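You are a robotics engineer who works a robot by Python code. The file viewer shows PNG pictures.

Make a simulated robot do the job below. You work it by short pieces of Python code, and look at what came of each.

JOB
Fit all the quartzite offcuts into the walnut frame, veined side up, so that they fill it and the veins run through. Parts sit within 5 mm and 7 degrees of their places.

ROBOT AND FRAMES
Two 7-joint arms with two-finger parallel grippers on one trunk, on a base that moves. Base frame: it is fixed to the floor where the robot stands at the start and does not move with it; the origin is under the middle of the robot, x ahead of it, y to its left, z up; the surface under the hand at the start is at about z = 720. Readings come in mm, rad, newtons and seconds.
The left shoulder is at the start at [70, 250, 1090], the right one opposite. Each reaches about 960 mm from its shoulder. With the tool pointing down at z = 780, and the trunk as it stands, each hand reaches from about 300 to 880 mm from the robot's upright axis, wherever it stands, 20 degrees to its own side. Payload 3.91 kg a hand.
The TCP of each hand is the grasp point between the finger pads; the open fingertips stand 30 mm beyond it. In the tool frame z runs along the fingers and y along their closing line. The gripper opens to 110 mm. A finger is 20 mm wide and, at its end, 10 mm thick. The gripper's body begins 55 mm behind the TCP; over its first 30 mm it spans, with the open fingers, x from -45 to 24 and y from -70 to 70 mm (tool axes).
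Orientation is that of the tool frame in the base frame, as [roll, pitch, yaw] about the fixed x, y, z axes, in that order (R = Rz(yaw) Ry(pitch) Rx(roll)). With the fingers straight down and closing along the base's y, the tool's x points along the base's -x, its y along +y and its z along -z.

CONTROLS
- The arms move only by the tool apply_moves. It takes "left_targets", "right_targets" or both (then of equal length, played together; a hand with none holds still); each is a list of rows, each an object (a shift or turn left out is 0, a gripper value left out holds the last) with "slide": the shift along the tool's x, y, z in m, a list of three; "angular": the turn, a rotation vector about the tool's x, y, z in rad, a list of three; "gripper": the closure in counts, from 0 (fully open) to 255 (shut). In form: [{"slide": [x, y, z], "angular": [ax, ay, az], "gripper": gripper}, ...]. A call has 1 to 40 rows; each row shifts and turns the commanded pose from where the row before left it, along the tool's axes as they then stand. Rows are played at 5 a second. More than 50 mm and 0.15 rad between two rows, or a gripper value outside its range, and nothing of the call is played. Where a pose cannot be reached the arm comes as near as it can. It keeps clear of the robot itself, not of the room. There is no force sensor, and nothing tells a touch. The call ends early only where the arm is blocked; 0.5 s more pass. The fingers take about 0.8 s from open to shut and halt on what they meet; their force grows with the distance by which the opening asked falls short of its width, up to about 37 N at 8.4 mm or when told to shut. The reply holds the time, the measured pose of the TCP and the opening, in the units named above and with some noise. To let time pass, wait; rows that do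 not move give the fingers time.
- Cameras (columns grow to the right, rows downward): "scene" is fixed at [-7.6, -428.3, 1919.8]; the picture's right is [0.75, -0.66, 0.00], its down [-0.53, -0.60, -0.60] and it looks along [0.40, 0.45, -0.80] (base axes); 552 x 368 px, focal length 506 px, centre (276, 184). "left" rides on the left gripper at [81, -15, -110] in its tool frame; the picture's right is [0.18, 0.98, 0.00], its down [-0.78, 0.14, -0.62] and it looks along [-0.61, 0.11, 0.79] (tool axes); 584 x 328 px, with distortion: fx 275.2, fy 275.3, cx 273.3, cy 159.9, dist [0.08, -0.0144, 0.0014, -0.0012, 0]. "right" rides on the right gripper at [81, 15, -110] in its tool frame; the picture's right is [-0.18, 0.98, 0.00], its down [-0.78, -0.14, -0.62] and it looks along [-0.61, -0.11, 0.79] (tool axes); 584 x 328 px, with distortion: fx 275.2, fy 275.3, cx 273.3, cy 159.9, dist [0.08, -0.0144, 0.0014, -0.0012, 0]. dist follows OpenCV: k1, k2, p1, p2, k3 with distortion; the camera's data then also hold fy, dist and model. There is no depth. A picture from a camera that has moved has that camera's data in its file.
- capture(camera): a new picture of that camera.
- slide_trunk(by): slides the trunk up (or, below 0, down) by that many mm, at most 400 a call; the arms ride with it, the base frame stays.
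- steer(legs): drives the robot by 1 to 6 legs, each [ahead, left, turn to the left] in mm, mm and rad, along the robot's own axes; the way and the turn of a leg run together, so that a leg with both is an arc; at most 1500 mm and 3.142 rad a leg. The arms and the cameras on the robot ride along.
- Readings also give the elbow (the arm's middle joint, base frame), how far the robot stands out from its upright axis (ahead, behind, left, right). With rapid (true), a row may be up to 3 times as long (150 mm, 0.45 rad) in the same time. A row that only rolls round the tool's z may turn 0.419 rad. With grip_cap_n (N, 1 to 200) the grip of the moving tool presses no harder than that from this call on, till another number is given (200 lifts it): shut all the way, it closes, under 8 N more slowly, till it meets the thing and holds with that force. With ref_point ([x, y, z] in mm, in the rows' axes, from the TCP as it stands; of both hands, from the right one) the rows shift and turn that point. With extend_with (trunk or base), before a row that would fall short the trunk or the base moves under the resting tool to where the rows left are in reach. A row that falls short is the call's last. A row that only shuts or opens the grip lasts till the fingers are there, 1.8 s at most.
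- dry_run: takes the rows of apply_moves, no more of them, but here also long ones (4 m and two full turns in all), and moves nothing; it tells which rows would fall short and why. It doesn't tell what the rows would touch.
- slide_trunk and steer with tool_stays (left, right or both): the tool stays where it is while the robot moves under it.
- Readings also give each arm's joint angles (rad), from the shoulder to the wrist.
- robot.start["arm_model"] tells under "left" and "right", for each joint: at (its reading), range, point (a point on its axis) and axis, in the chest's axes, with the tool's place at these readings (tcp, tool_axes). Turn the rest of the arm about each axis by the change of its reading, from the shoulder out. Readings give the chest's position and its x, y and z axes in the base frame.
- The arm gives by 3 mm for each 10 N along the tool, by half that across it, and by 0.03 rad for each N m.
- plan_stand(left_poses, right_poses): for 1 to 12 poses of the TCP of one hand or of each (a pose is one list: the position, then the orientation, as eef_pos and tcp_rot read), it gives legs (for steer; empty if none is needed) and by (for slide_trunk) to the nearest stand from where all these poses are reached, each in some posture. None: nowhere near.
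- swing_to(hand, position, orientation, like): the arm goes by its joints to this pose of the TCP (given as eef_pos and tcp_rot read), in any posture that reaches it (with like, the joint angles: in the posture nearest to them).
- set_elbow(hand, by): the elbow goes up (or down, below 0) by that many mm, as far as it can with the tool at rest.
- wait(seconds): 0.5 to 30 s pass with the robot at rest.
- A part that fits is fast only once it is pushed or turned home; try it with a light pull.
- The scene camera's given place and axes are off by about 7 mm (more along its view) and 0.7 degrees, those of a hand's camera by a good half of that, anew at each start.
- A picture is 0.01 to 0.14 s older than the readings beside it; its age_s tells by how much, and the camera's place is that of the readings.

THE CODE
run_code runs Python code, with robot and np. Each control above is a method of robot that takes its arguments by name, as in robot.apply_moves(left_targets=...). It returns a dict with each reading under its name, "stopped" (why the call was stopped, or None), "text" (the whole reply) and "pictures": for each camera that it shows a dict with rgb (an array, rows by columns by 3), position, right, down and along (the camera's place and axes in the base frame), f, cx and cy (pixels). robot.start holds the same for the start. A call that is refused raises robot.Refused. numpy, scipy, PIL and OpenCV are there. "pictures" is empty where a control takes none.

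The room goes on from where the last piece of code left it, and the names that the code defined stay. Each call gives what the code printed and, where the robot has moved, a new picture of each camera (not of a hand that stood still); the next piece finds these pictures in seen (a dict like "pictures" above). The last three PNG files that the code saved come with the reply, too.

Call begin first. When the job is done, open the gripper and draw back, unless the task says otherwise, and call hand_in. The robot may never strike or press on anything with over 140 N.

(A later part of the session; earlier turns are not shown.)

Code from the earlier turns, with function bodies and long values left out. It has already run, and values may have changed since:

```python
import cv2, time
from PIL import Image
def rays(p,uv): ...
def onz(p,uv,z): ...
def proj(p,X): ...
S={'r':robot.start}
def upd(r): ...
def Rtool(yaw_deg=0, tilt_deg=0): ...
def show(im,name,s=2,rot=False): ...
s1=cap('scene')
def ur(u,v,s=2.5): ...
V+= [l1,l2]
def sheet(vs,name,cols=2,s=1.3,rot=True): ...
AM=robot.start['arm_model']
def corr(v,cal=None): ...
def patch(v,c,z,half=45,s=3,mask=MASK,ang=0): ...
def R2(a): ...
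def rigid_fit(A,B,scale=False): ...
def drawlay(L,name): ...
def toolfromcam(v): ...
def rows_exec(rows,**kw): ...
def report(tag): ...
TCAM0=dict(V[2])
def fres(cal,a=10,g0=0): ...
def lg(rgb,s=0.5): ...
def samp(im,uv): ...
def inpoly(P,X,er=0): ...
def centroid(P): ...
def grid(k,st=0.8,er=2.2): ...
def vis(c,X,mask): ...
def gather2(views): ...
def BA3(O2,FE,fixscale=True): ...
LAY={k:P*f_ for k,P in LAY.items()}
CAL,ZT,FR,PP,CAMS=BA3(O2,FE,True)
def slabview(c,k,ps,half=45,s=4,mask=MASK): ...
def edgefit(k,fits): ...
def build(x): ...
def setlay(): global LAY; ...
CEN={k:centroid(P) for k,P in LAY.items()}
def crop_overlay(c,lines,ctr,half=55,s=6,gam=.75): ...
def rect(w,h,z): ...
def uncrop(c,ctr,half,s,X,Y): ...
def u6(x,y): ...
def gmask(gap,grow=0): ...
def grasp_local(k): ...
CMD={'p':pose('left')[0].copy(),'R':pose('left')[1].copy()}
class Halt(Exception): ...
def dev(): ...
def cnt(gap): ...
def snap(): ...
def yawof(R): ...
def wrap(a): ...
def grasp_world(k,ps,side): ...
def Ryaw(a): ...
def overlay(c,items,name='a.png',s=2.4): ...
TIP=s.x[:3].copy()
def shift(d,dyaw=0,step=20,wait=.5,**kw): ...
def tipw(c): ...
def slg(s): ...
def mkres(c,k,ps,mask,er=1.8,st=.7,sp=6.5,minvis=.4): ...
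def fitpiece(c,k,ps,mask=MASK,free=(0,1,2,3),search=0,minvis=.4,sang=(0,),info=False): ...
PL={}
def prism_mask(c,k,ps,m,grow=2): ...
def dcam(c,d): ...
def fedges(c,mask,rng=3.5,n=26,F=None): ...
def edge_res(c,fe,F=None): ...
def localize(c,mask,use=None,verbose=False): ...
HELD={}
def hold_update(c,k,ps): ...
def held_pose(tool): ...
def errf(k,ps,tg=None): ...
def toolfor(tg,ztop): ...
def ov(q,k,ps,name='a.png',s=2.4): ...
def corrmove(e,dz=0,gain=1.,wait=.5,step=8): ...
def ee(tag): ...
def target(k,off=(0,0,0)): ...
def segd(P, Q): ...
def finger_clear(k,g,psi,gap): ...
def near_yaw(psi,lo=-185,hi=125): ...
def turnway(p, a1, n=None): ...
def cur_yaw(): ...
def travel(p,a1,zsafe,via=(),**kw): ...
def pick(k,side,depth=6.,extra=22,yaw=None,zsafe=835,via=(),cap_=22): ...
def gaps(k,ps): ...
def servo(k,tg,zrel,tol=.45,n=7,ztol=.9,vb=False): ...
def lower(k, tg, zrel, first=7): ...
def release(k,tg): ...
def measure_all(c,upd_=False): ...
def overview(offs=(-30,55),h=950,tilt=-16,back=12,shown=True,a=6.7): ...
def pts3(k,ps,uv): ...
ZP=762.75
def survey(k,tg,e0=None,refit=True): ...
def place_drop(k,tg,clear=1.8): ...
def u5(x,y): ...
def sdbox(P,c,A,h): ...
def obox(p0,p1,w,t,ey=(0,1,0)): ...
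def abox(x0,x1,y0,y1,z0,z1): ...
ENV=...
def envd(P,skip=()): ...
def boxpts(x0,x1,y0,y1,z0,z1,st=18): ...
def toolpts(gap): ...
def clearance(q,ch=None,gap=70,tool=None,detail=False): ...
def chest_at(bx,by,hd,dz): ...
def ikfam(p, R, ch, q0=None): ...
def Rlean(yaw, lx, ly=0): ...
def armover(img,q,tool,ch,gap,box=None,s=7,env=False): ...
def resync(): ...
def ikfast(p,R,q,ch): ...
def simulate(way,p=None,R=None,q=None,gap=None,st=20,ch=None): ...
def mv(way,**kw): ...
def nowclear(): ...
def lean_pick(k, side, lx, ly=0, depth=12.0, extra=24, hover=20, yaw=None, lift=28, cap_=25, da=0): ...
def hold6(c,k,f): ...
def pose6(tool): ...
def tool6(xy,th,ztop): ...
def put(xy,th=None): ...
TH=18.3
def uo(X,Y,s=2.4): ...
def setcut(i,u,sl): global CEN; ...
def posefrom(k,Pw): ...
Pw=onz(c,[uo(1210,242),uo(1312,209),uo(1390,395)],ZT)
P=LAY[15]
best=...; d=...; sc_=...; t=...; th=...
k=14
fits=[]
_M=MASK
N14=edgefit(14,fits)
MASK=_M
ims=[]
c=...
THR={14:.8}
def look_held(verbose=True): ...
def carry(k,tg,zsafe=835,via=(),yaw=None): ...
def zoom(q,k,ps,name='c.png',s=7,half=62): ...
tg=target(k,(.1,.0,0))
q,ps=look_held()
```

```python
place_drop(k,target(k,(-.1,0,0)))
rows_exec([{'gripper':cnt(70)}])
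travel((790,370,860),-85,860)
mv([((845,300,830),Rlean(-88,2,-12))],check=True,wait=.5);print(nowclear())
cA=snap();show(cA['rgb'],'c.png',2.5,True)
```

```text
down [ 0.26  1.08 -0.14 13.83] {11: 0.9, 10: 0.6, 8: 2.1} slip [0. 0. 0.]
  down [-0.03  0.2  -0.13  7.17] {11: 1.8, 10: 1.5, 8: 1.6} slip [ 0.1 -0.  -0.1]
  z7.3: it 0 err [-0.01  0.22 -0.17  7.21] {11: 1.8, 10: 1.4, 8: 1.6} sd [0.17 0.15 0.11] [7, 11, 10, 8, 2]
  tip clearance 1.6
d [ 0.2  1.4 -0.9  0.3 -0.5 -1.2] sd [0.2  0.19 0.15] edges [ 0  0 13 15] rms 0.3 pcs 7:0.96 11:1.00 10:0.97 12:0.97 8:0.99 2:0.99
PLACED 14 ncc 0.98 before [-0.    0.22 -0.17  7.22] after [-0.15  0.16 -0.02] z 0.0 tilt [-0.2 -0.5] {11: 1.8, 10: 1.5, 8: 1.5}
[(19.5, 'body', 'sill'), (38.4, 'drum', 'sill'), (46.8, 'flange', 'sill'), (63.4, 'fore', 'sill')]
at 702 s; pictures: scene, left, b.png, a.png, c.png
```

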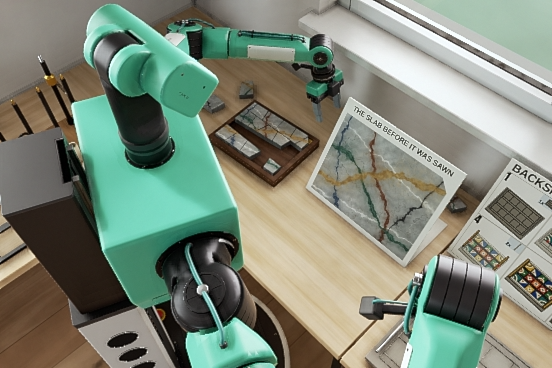

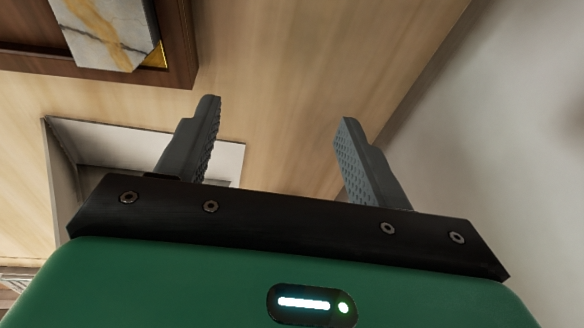

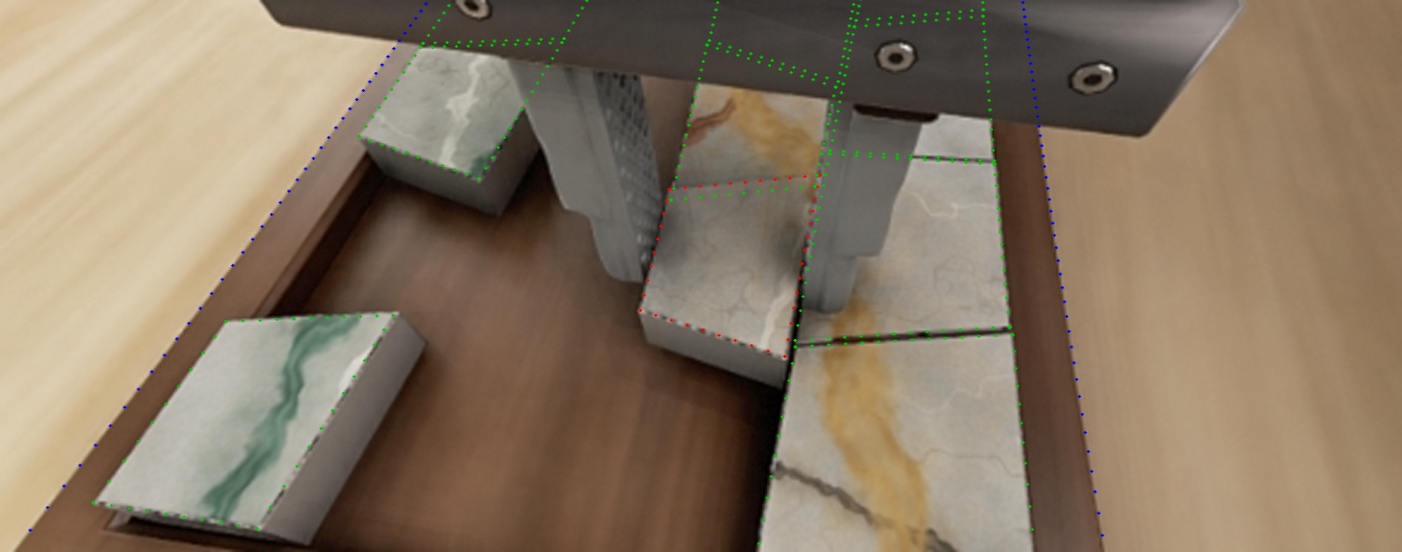

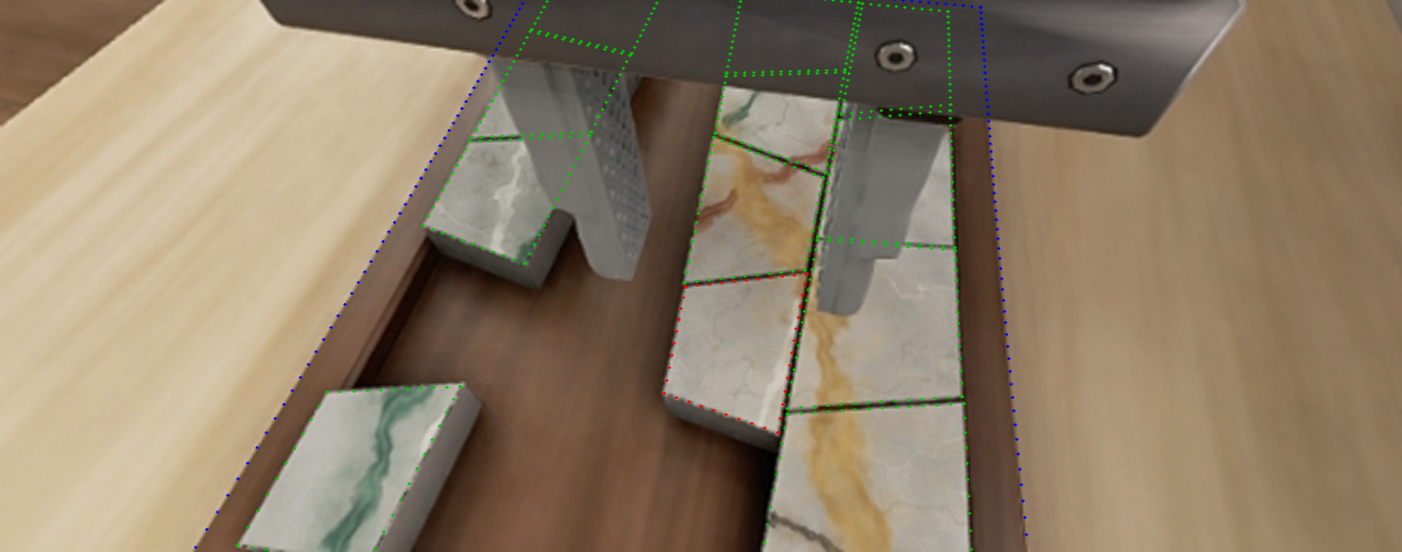

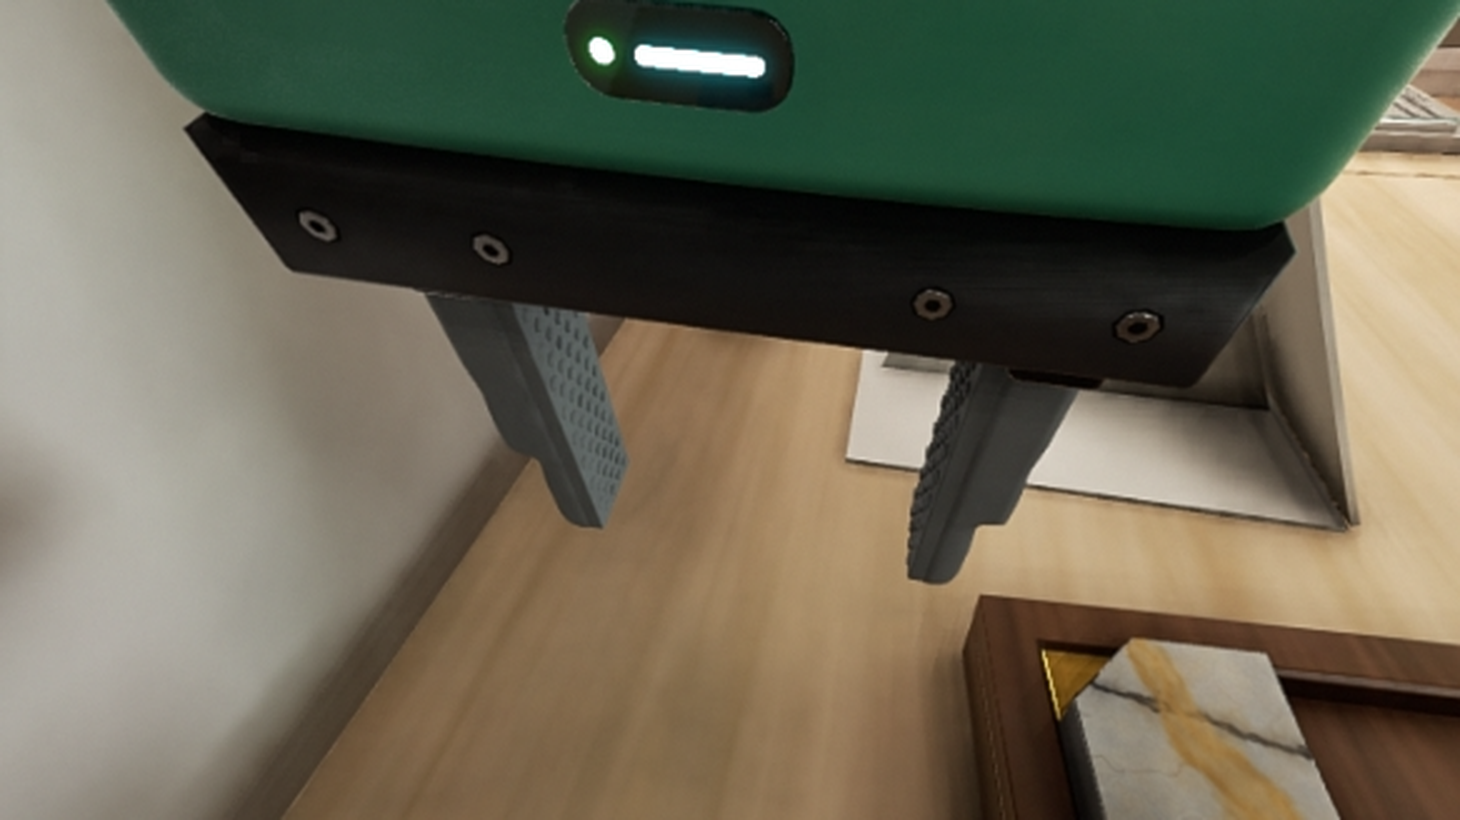

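```python
mv([((850,280,815),Rlean(-88,3,-38))],check=True,wait=.5);print(nowclear(),S['r']['left_joint angles'])
cA=snap();show(cA['rgb'],'b.png',2.5,True)
try:
    mv([((845,290,830),Rlean(-88,3,-66))],check=True,wait=.5);print(nowclear(),S['r']['left_joint angles'])
    cB=snap();show(cB['rgb'],'c.png',2.5,True)
except Halt as e: print(e)
```

```text
[(24.1, 'body', 'sill'), (34.1, 'drum', 'sill'), (47.4, 'flange', 'sill'), (57.3, 'fore', 'sill')] [0.56, 1.026, -0.74, 1.517, 1.677, -1.035, -1.044]
[(41.0, 'body', 'sill'), (58.0, 'drum', 'sill'), (68.4, 'body', 'wall'), (69.4, 'flange', 'sill')] [0.319, 0.953, -0.452, 1.391, 2.18, -1.037, -1.496]
at 705 s; pictures: scene, left, b.png, c.png
```

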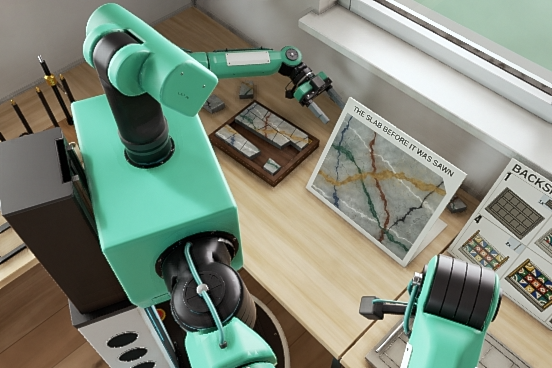

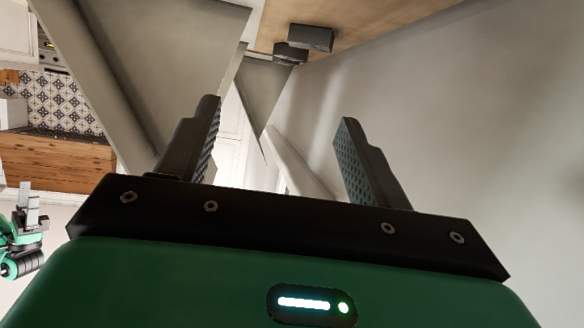

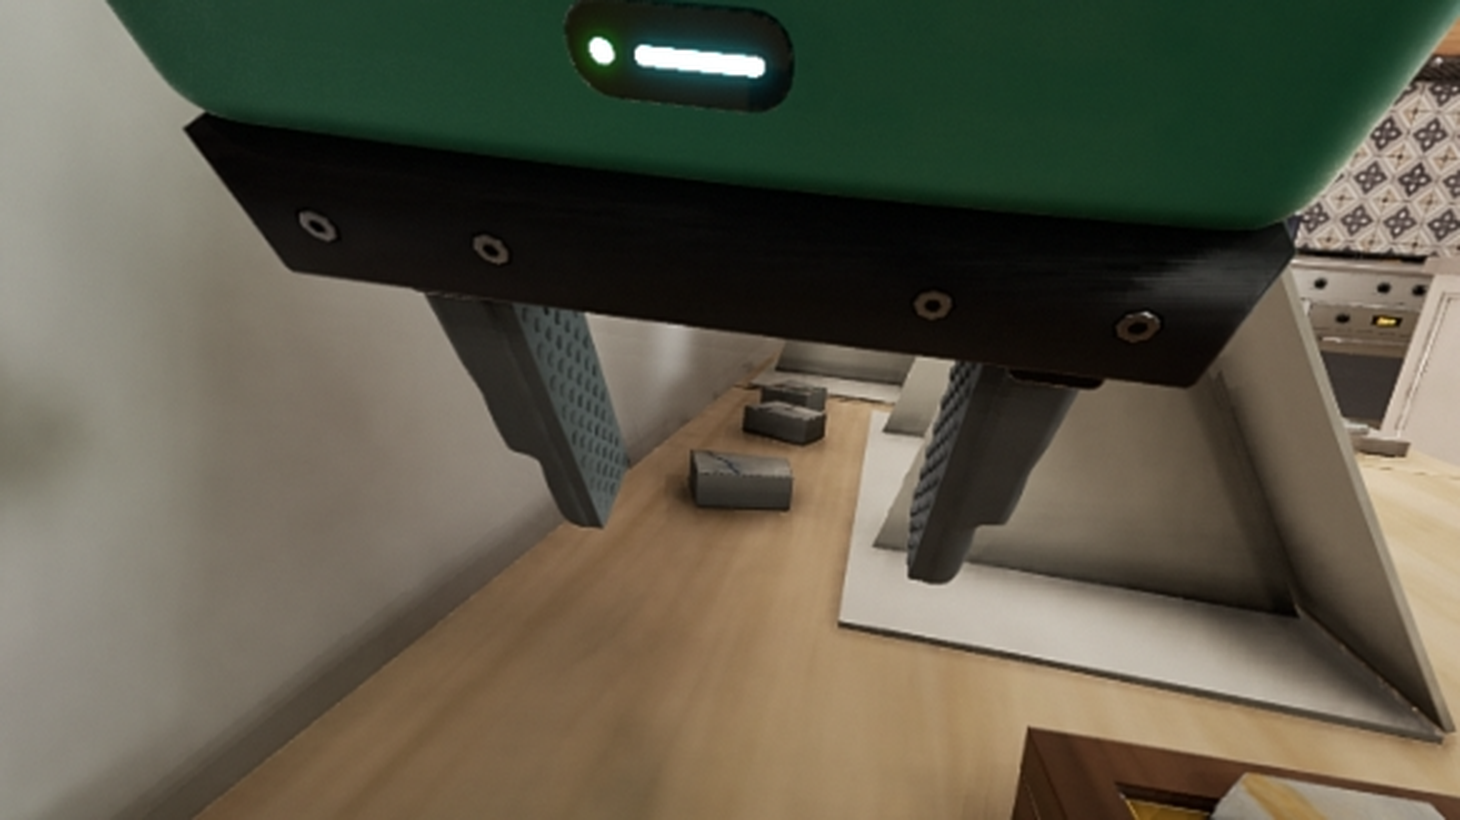

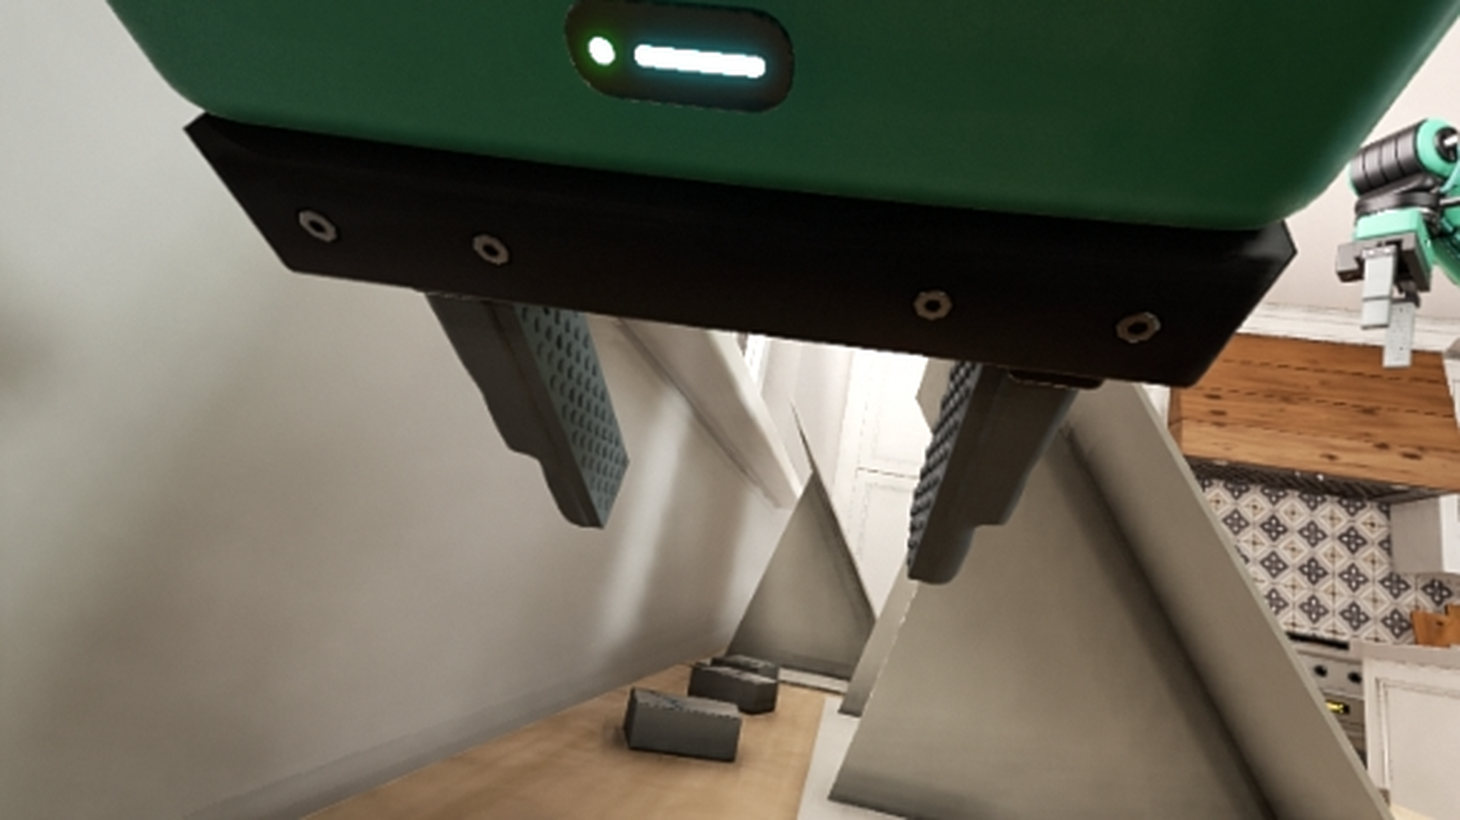

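```python
def lines(c,L,name,s=2.5):
    im=cv2.resize(c['rgb'],None,fx=s,fy=s,interpolation=cv2.INTER_CUBIC);im=(255*(im/255.)**.75).astype(np.uint8)
    for a,b,col in L:
        for t in (proj(c,np.linspace(a,b,40))+.5)*s-.5:
            if abs(t).max()<3000: cv2.circle(im,tuple(np.round(t).astype(int)),1,col,-1)
    Image.fromarray(np.ascontiguousarray(im[::-1,::-1])).save(name)
L=[((928,200,954),(928,-700,954),(255,0,0)),((940,200,954),(940,-700,954),(255,128,0)),((928,200,980),(928,-700,980),(255,0,0)),((985,200,954),(985,-700,954),(255,0,255)),
   ((788.6,182,985.7),(795.7,-175.6,985.7),(0,200,0)),((788.6,182,985.7),(639.4,181,724.6),(0,200,0)),((795.7,-175.6,985.7),(646.8,-179.9,725.2),(0,200,0)),
   ((823,108,724),(762,105,930),(0,0,255)),((827,-108,724),(766,-105,930),(0,0,255)),((921,-220,984),(785,-222,722),(0,200,200)),((965,300,722),(972,-230,722),(255,255,0))]
lines(cB,L,'a.png');lines(cA,L,'b.png')
```

```text
at 705 s; pictures: a.png, b.png
```

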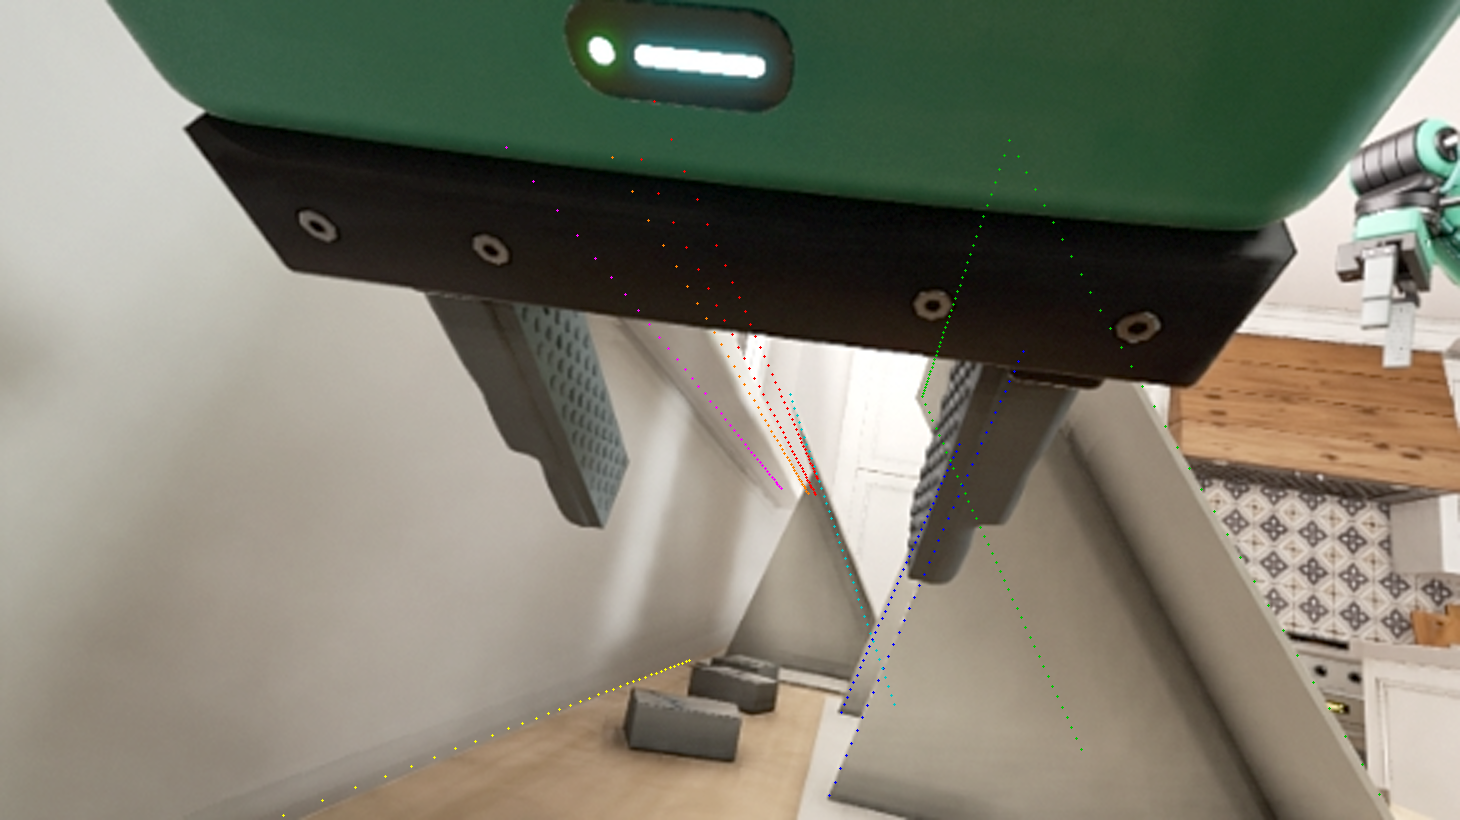

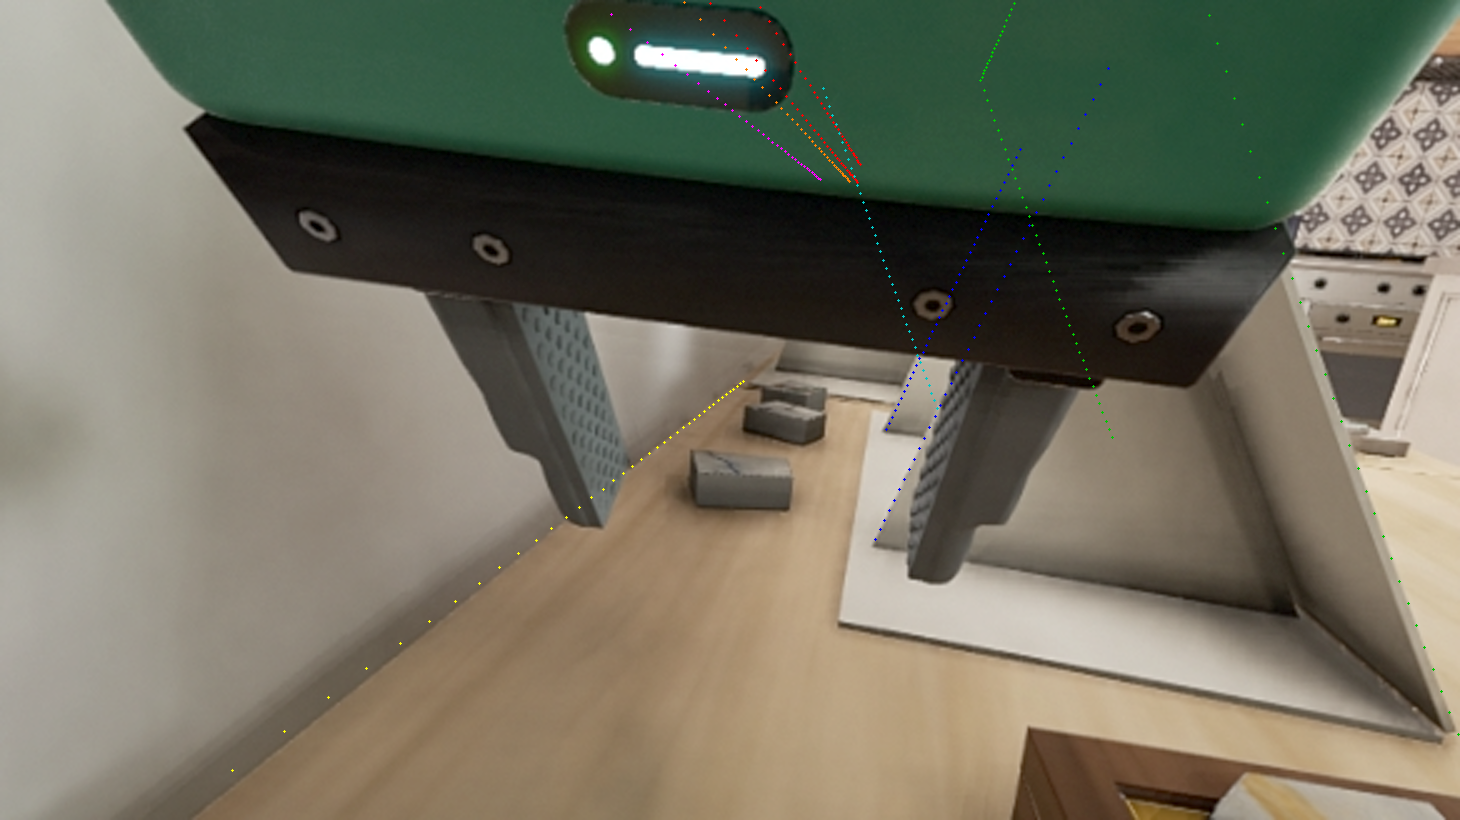

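```python
ENV['sill']=obox((928+90,526,967.5),(928+90+.019*2500,-1974,967.5),180,31,(1,0,0))
ENV['wall']=obox((980+100,526,478),(980+100+.019*2500,-1974,478),200,955,(1,0,0))
ENV['board']=obox((644,0,722),(795.5,3,986),366,8,(-.0197,1,0))
ENV['strut']=obox((821,0,722),(764,0,930),224,14)
ims=[]
for cc in (corr(V[1]),cA):
    for xy in ((899,-68),(908,-154)):
        a,m=patch(cc,xy,ZT,55,4);ims.append((255*(a/255.)**.6).astype(np.uint8))
sheet(ims,'a.png',cols=4,s=1,rot=False)
show((255*(V[1]['rgb'][135:180,210:260][::-1,::-1]/255.)**.6).astype(np.uint8),'b.png',14)
show((255*(s1['rgb'][195:220,443:473]/255.)**.6).astype(np.uint8),'c.png',20)
```

```text
at 705 s; pictures: a.png, b.png, c.png
```

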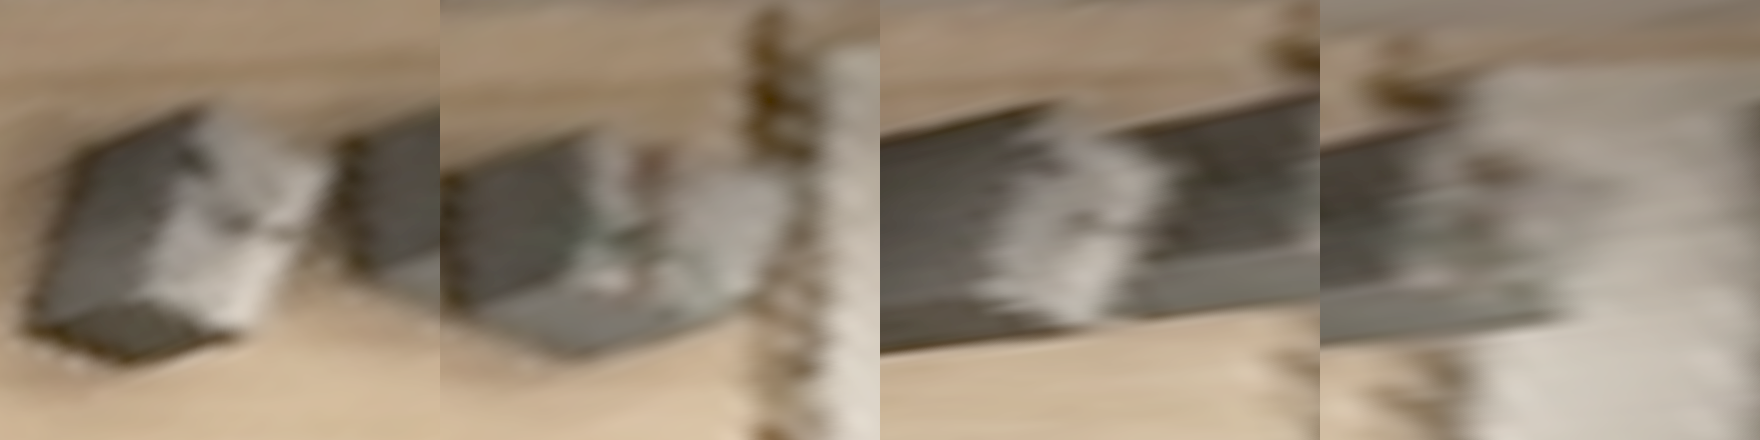

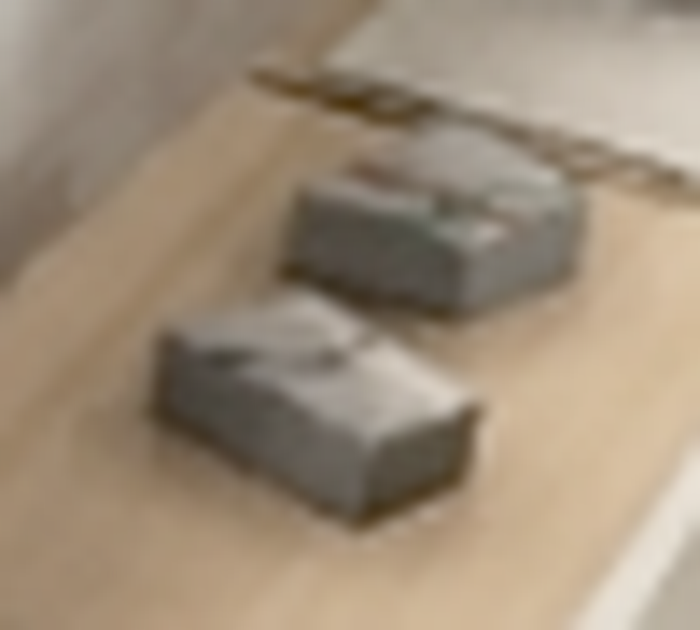

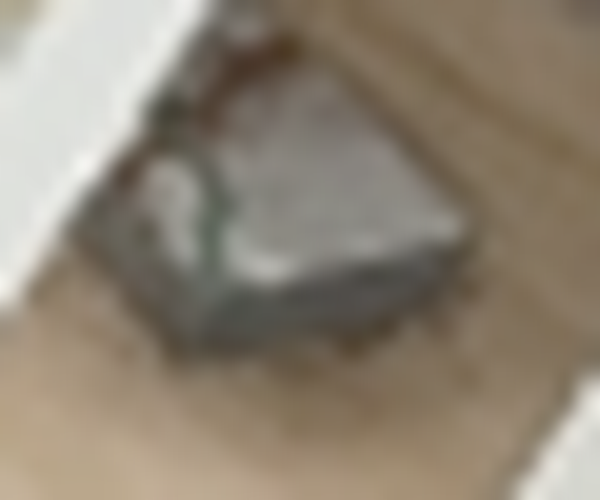

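```python
ps,sc_,res=posefrom(16,[(914,-97),(871.5,-74),(879,-49),(929,-65.5)]);PP[16]=ps;print(ps,np.degrees(ps[2]),sc_,res)
PP[17]=np.array([906,-166,np.radians(-175),ZT])
def tipto(xy,z,R): return np.r_[xy,z]-R@TIP
t0=time.time()
cases={'15':((898,74),-71),'16':((899,-71),-119),'17':((906,-166),-87)}
for st in [(150,130,-50,200),(160,110,-65,200),(170,110,-80,200),(160,110,-65,280)]:
    ch=chest_at(*st);print('stand',st,'shoulder',(ch[0]+ch[1]@np.array(AM['left']['point'][1])).round())
    for nm,(xy,yw) in cases.items():
        best=[]
        for lx in (6,8,10):
            R=Rlean(yw,lx,-6);p=tipto(xy,729,R)
            o=[(sw,round(clearance(q,ch,70)),q) for sw,q in ikfam(p,R,ch)];best.append((max([a[1] for a in o]+[-99]),lx,o))
        b=max(best,key=lambda t:t[0]);print('  ',nm,'lx',b[1],[(a[0],a[1]) for a in b[2]],[a[2].round(2) for a in b[2] if a[0]==20])
print(time.time()-t0)
```

```text
[899.012 -71.391  -1.938 740.383] -111.05115735562984 1.054 2.8
stand (150, 130, -50, 200) shoulder [ 385.  239. 1291.]
   15 lx 8 [(80, -8), (60, 9), (40, 9), (20, 9), (0, 9), (-20, 9)] [array([ 1.5 ,  0.98, -2.56,  1.41,  1.52, -0.41,  0.2 ])]
   16 lx 6 [(80, 1), (60, 5), (40, 5), (20, 5), (0, 5), (-20, 5)] [array([ 1.47,  0.65, -2.56,  1.16,  1.96, -0.47, -0.82])]
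   17 lx 8 [(80, -6), (60, 3), (40, 6), (20, 6), (0, 6), (-20, 6)] [array([ 1.41,  0.44, -2.56,  0.89,  2.16, -0.55, -0.35])]
stand (160, 110, -65, 200) shoulder [ 415.  155. 1291.]
   15 lx 6 [(80, -6), (60, 8), (40, 10), (20, 11), (0, 11), (-20, 11)] [array([ 1.48,  1.42, -2.56,  1.55,  1.41, -0.38,  0.19])]
   16 lx 6 [(80, 5), (60, 5), (40, 5), (20, 5), (0, 5), (-20, 5)] [array([ 1.5 ,  1.1 , -2.56,  1.42,  1.58, -0.42, -0.55])]
   17 lx 8 [(80, 8), (60, 11), (40, 11), (20, 11), (0, 10), (-20, 10)] [array([ 1.48,  0.89, -2.56,  1.24,  1.76, -0.44, -0.02])]
stand (170, 110, -80, 200) shoulder [ 428.   88. 1291.]
   15 lx 6 [(80, 12), (60, 12), (40, 12), (20, 12), (0, 3)] [array([ 0.87,  1.68, -2.17,  1.6 ,  1.35, -0.15,  0.31])]
   16 lx 6 [(60, 5), (40, 5), (20, 5), (0, 5), (-20, 5)] [array([ 1.47,  1.5 , -2.56,  1.53,  1.39, -0.38, -0.46])]
   17 lx 6 [(80, 8), (60, 11), (40, 11), (20, 11), (0, 11), (-20, 10)] [array([ 1.48,  1.29, -2.56,  1.39,  1.64, -0.4 ,  0.03])]
stand (160, 110, -65, 280) shoulder [ 415.  155. 1371.]
   15 lx 6 [(80, -1), (60, 6), (40, 9), (20, 10), (0, 10), (-20, 10)] [array([ 1.2 ,  1.19, -2.54,  1.33,  1.63, -0.14,  0.15])]
   16 lx 6 [(80, 5), (60, 5), (40, 5), (20, 5), (0, 5), (-20, 5)] [array([ 1.27,  0.94, -2.56,  1.19,  1.87, -0.26, -0.72])]
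   17 lx 8 [(80, 5), (60, 11), (40, 11), (20, 11), (0, 11), (-20, 10)] [array([ 1.26,  0.75, -2.56,  1.  ,  2.07, -0.34, -0.24])]
30.71335005760193
at 705 s; pictures: none, as the robot has not moved
```

```python
st=(160,110,-65,200);ch=chest_at(*st)
for nm,(xy,yw) in cases.items():
    for lx,ly in ((4,-6),(6,-6),(8,-6),(10,-6),(8,-16),(8,-26)):
        R=Rlean(yw,lx,ly);p=tipto(xy,729,R)
        o=[(sw,q) for sw,q in ikfam(p,R,ch) if sw in(40,)]
        for sw,q in o: print(nm,lx,ly,sw,clearance(q,ch,70,None,True),q.round(2))
```

```text
15 4 -6 40 [(0.2, 'drum', 'sill'), (14.8, 'fore', 'sill'), (15.7, 'body', 'strut'), (15.7, 'fing', 'foot')] [ 1.19  1.46 -2.2   1.53  1.5  -0.44  0.04]
15 6 -6 40 [(10.5, 'drum', 'sill'), (12.4, 'body', 'strut'), (15.9, 'fing', 'foot'), (19.3, 'fing', 'strut')] [ 1.13  1.47 -2.13  1.55  1.37 -0.44  0.16]
15 8 -6 40 [(9.3, 'body', 'strut'), (16.3, 'fing', 'foot'), (17.6, 'fore', 'board'), (18.5, 'fing', 'strut')] [ 0.94  1.48 -1.94  1.57  1.24 -0.46  0.26]
15 10 -6 40 [(6.1, 'body', 'strut'), (11.1, 'fore', 'board'), (15.4, 'fing', 'foot'), (17.5, 'fing', 'strut')] [ 0.9   1.48 -1.89  1.59  1.12 -0.46  0.37]
15 8 -16 40 [(8.2, 'body', 'strut'), (15.6, 'fore', 'board'), (16.1, 'fing', 'foot'), (17.8, 'drum', 'sill')] [ 0.62  1.52 -1.67  1.56  1.33 -0.23  0.16]
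15 8 -26 40 [(6.9, 'body', 'strut'), (12.6, 'fore', 'board'), (16.1, 'fing', 'foot'), (18.6, 'fing', 'strut')] [-0.47  1.49 -0.58  1.53 -0.87  0.08  2.31]
16 4 -6 40 [(5.6, 'drum', 'sill'), (8.3, 'body', 'strut'), (16.6, 'fore', 'sill'), (17.4, 'fing', 'foot')] [ 1.45  1.13 -2.47  1.39  1.66 -0.46 -0.67]
16 6 -6 40 [(5.0, 'body', 'strut'), (17.2, 'drum', 'sill'), (17.6, 'fing', 'foot'), (20.8, 'fing', 'strut')] [ 1.46  1.13 -2.48  1.42  1.54 -0.45 -0.55]
16 8 -6 40 [(1.7, 'body', 'strut'), (16.1, 'fing', 'foot'), (18.7, 'fore', 'board'), (19.8, 'fing', 'strut')] [ 1.46  1.13 -2.49  1.44  1.42 -0.45 -0.43]
16 10 -6 40 [(-1.5, 'body', 'strut'), (12.4, 'fore', 'board'), (14.3, 'fing', 'foot'), (15.1, 'drum', 'board')] [ 1.46  1.13 -2.49  1.46  1.3  -0.45 -0.31]
16 8 -16 40 [(1.4, 'body', 'strut'), (13.5, 'fing', 'foot'), (18.1, 'fore', 'board'), (19.0, 'fing', 'strut')] [ 1.41  1.21 -2.45  1.47  1.3  -0.26 -0.35]
16 8 -26 40 [(0.6, 'body', 'strut'), (11.0, 'fing', 'foot'), (15.5, 'fore', 'board'), (18.1, 'fing', 'strut')] [ 1.29  1.27 -2.35  1.47  0.94 -0.08 -0.05]
17 4 -6 40 [(-1.2, 'drum', 'sill'), (11.2, 'body', 'card2'), (11.6, 'fore', 'sill'), (23.6, 'fing', 'foot')] [ 1.42  0.92 -2.44  1.19  1.89 -0.51 -0.21]
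17 6 -6 40 [(7.8, 'drum', 'sill'), (11.0, 'body', 'card2'), (18.9, 'fore', 'sill'), (21.8, 'fing', 'foot')] [ 1.43  0.92 -2.45  1.22  1.79 -0.5  -0.11]
17 8 -6 40 [(10.7, 'body', 'card2'), (19.1, 'drum', 'sill'), (20.0, 'fing', 'foot'), (20.4, 'fore', 'board')] [ 1.43  0.92 -2.46  1.24  1.68 -0.49  0.  ]
17 10 -6 40 [(10.4, 'body', 'card2'), (14.2, 'fore', 'board'), (18.3, 'fing', 'foot'), (20.2, 'drum', 'board')] [ 1.44  0.92 -2.46  1.26  1.57 -0.49  0.11]
17 8 -16 40 [(18.8, 'fing', 'foot'), (20.5, 'drum', 'sill'), (20.5, 'fore', 'board'), (21.5, 'body', 'strut')] [ 1.42  1.   -2.45  1.3   1.59 -0.29  0.06]
17 8 -26 40 [(16.2, 'body', 'strut'), (17.5, 'fing', 'foot'), (18.8, 'fore', 'board'), (20.1, 'drum', 'sill')] [ 1.36  1.06 -2.41  1.33  1.42 -0.1   0.2 ]
at 705 s; pictures: none, as the robot has not moved
```

```python
tc=corr(TCAM0)
def ontool(uv,ax,val):
    d=rays(tc,[uv])[0];return tc['position']+d*(val-tc['position'][ax])/d[ax]
for nm,uv in dict(railL=ur(1192,386),railR=ur(288,270),railL2=ur(1296,250),railR2=ur(185,128),greenL=ur(1400,90),greenR=ur(130,20)).items(): print(nm,ontool(uv,0,24).round(1),ontool(uv,2,-55).round(1))
show(cB['rgb'][200:290,0:60][::-1,::-1],'a.png',9)
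mv([((800,330,850),Rlean(-88,3,-38)),((760,380,900),Rtool(-88,0))],check=True);cur_yaw()
```

```text
railL [ 24.  -54.3 -57.6] [ 21.4 -55.9 -55. ]
railR [ 24.   54.1 -57.3] [ 21.8  56.9 -55. ]
railL2 [ 24.  -54.3 -75.9] [ -5.5 -72.8 -55. ]
railR2 [ 24.   53.8 -75.7] [ -5.2  90.4 -55. ]
greenL [ 24.  -53.1 -89.7] [-50.1 -98.  -55. ]
greenR [ 24.   51.2 -86.1] [-34.7 122.  -55. ]
at 708 s; pictures: scene, left, a.png
```

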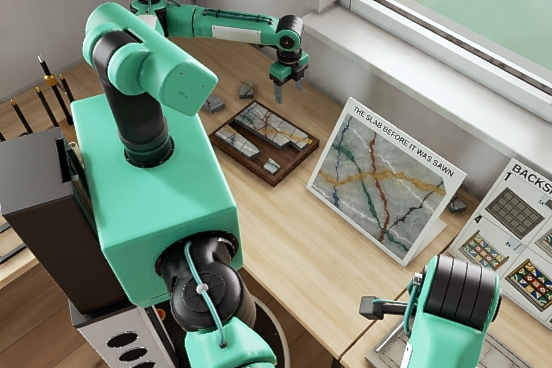

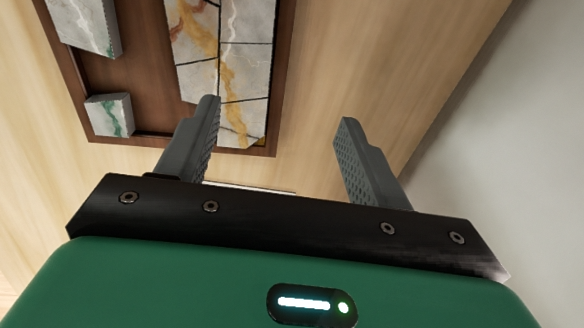

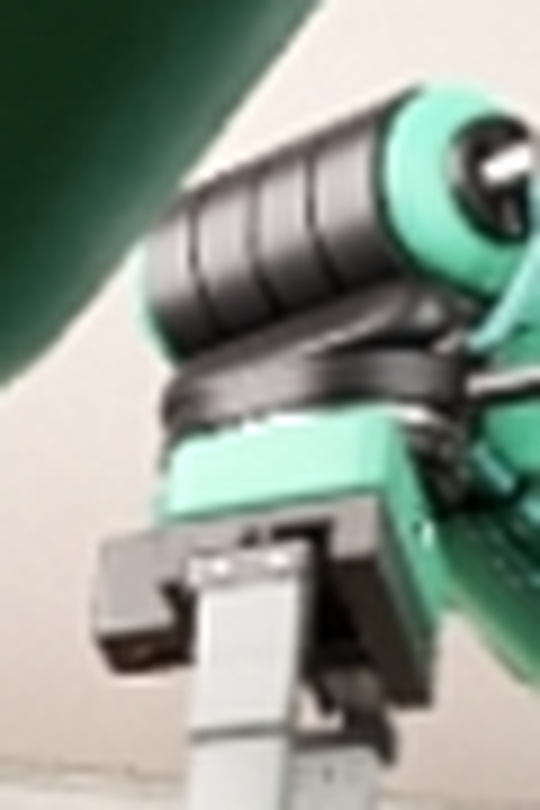

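```python
def toolpts(gap):
    return {'body':np.vstack([boxpts(-25,25,-56,56,-115,-55),boxpts(-46,-25,-42,42,-110,-55)]),'cam':boxpts(68,112,-38,8,-142,-94),'bracket':boxpts(30,90,-30,5,-150,-115),
            'fing':np.vstack([boxpts(-11,11,s*gap/2,s*(gap/2+19),-60,8) for s in(-1,1)]+[boxpts(-11,11,s*gap/2,s*(gap/2+11),8,30) for s in(-1,1)])}
ENV.pop('strut');ENV['strutL']=obox((820,105,722),(762,104,930),16,12);ENV['strutR']=obox((824,-105,722),(766,-106,930),16,12)
ENV['strutL2']=abox(700,790,97,113,722,820);ENV['strutR2']=abox(700,794,-113,-97,722,820);ENV['strutL3']=abox(740,770,97,113,800,900);ENV['strutR3']=abox(740,774,-113,-97,800,900)
mv([((680,440,1080),Rtool(-45,0))],check=True);cur_yaw()
r=upd(robot.slide_trunk(by=100));print(r['stopped'])
x,y,h=S['r']['robot x, y, heading'];d=R2(-h)@(np.array([160,112])-[x,y])
r=upd(robot.steer(legs=[[float(d[0]),float(d[1]),0],[0,0,float(np.radians(-65)-h)]]));print(r['text']);resync()
```

```text
None
time: 714.8
left_eef_pos: [754.3, -42.3, 1182.4]
left_tcp_rot: [-3.139, -0.001, 1.578]
left_finger_gap: 69.8
left_joint angles: [0.757, 1.665, -0.569, 2.168, 1.737, -1.689, 0.119]
left_elbow: [775.9, 328.5, 1325.3]
right_eef_pos: [-78.3, -372.4, 1292.7]
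right_tcp_rot: [3.129, 0.061, 1.677]
right_finger_gap: 110.1
right_joint angles: [1.831, 1.56, -1.185, 2.285, -1.169, 2.004, -2.002]
right_elbow: [-390.5, -246.1, 1308.3]
trunk travel left (down, up): [-730.0, 210.0]
robot x, y, heading: [161.2, 114.6, -1.136]
stands out: [443.0, 290.0, 724.0, 724.0]
chest position: [161.1, 106.7, 1294.7]
chest axes: [[0.4231, -0.9061, -0.0018], [0.9061, 0.4231, 0.0004], [0.0004, -0.0018, 1.0]]
resync [ 755.136  -42.133 1181.829] -89.58752306982979 [161.2, 114.5, -1.136]
at 715 s; pictures: scene, right, left
```

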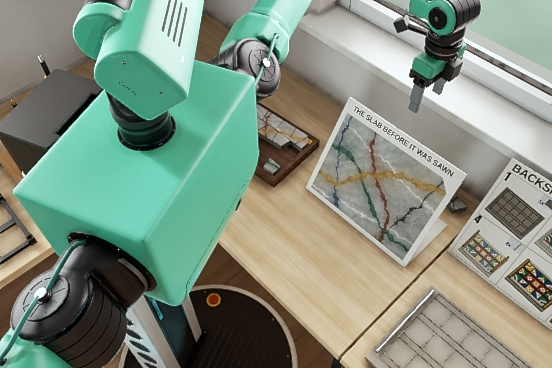

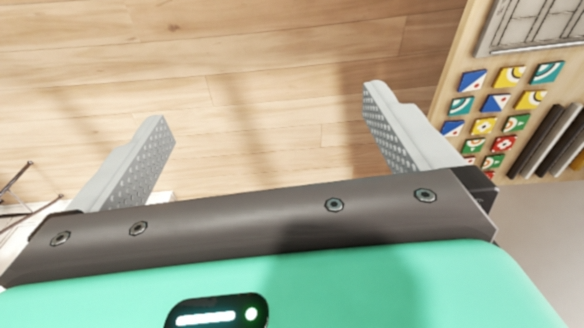

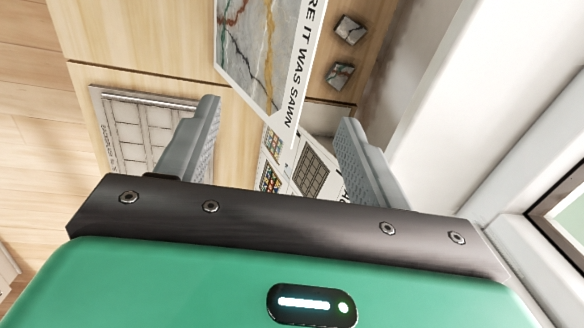

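```python
c0_=snap()
mv([((850,-60,1070),Rtool(-90,0))],check=True,wait=.5);c=snap();print(S['r']['left_joint angles'],S['r']['left_elbow'])
for k in (16,17):
    best=None
    for da in np.radians(np.arange(-30,31,10)):
        ps=PP[k]+[0,0,da,0];f=fitpiece(c,k,ps,c['mask'],search=6,free=(0,1,2))
        if f and (best is None or f[1]>best[1]): best=f
    print(k,best,np.degrees(best[0][2]));PP[k]=best[0]
L=[((929+.019*(520-200),200,981),(929+.019*(520+500),-500,981),(255,0,0)),((788.6,182,985.7),(795.7,-175.6,985.7),(0,200,0)),((921,-220,984),(785,-222,722),(0,200,200))]
for k in (16,17):
    T=pts3(k,PP[k],LAY[k]);L+=[(T[i],T[(i+1)%4],(255,0,255)) for i in range(4)]
lines(c,L,'a.png');lines(c0_,L,'b.png')
```

```text
[0.618, 1.581, -0.716, 1.897, 1.541, -1.478, -0.119] [784.8, 307.0, 1297.2]
16 (array([897.566, -61.185,  -1.928, 740.383]), 0.978, 1.0) -110.44218352105058
17 (array([ 899.024, -169.079,   -2.482,  740.383]), 0.269, 1.0) -142.21610864430045
at 718 s; pictures: scene, left, a.png, b.png
```

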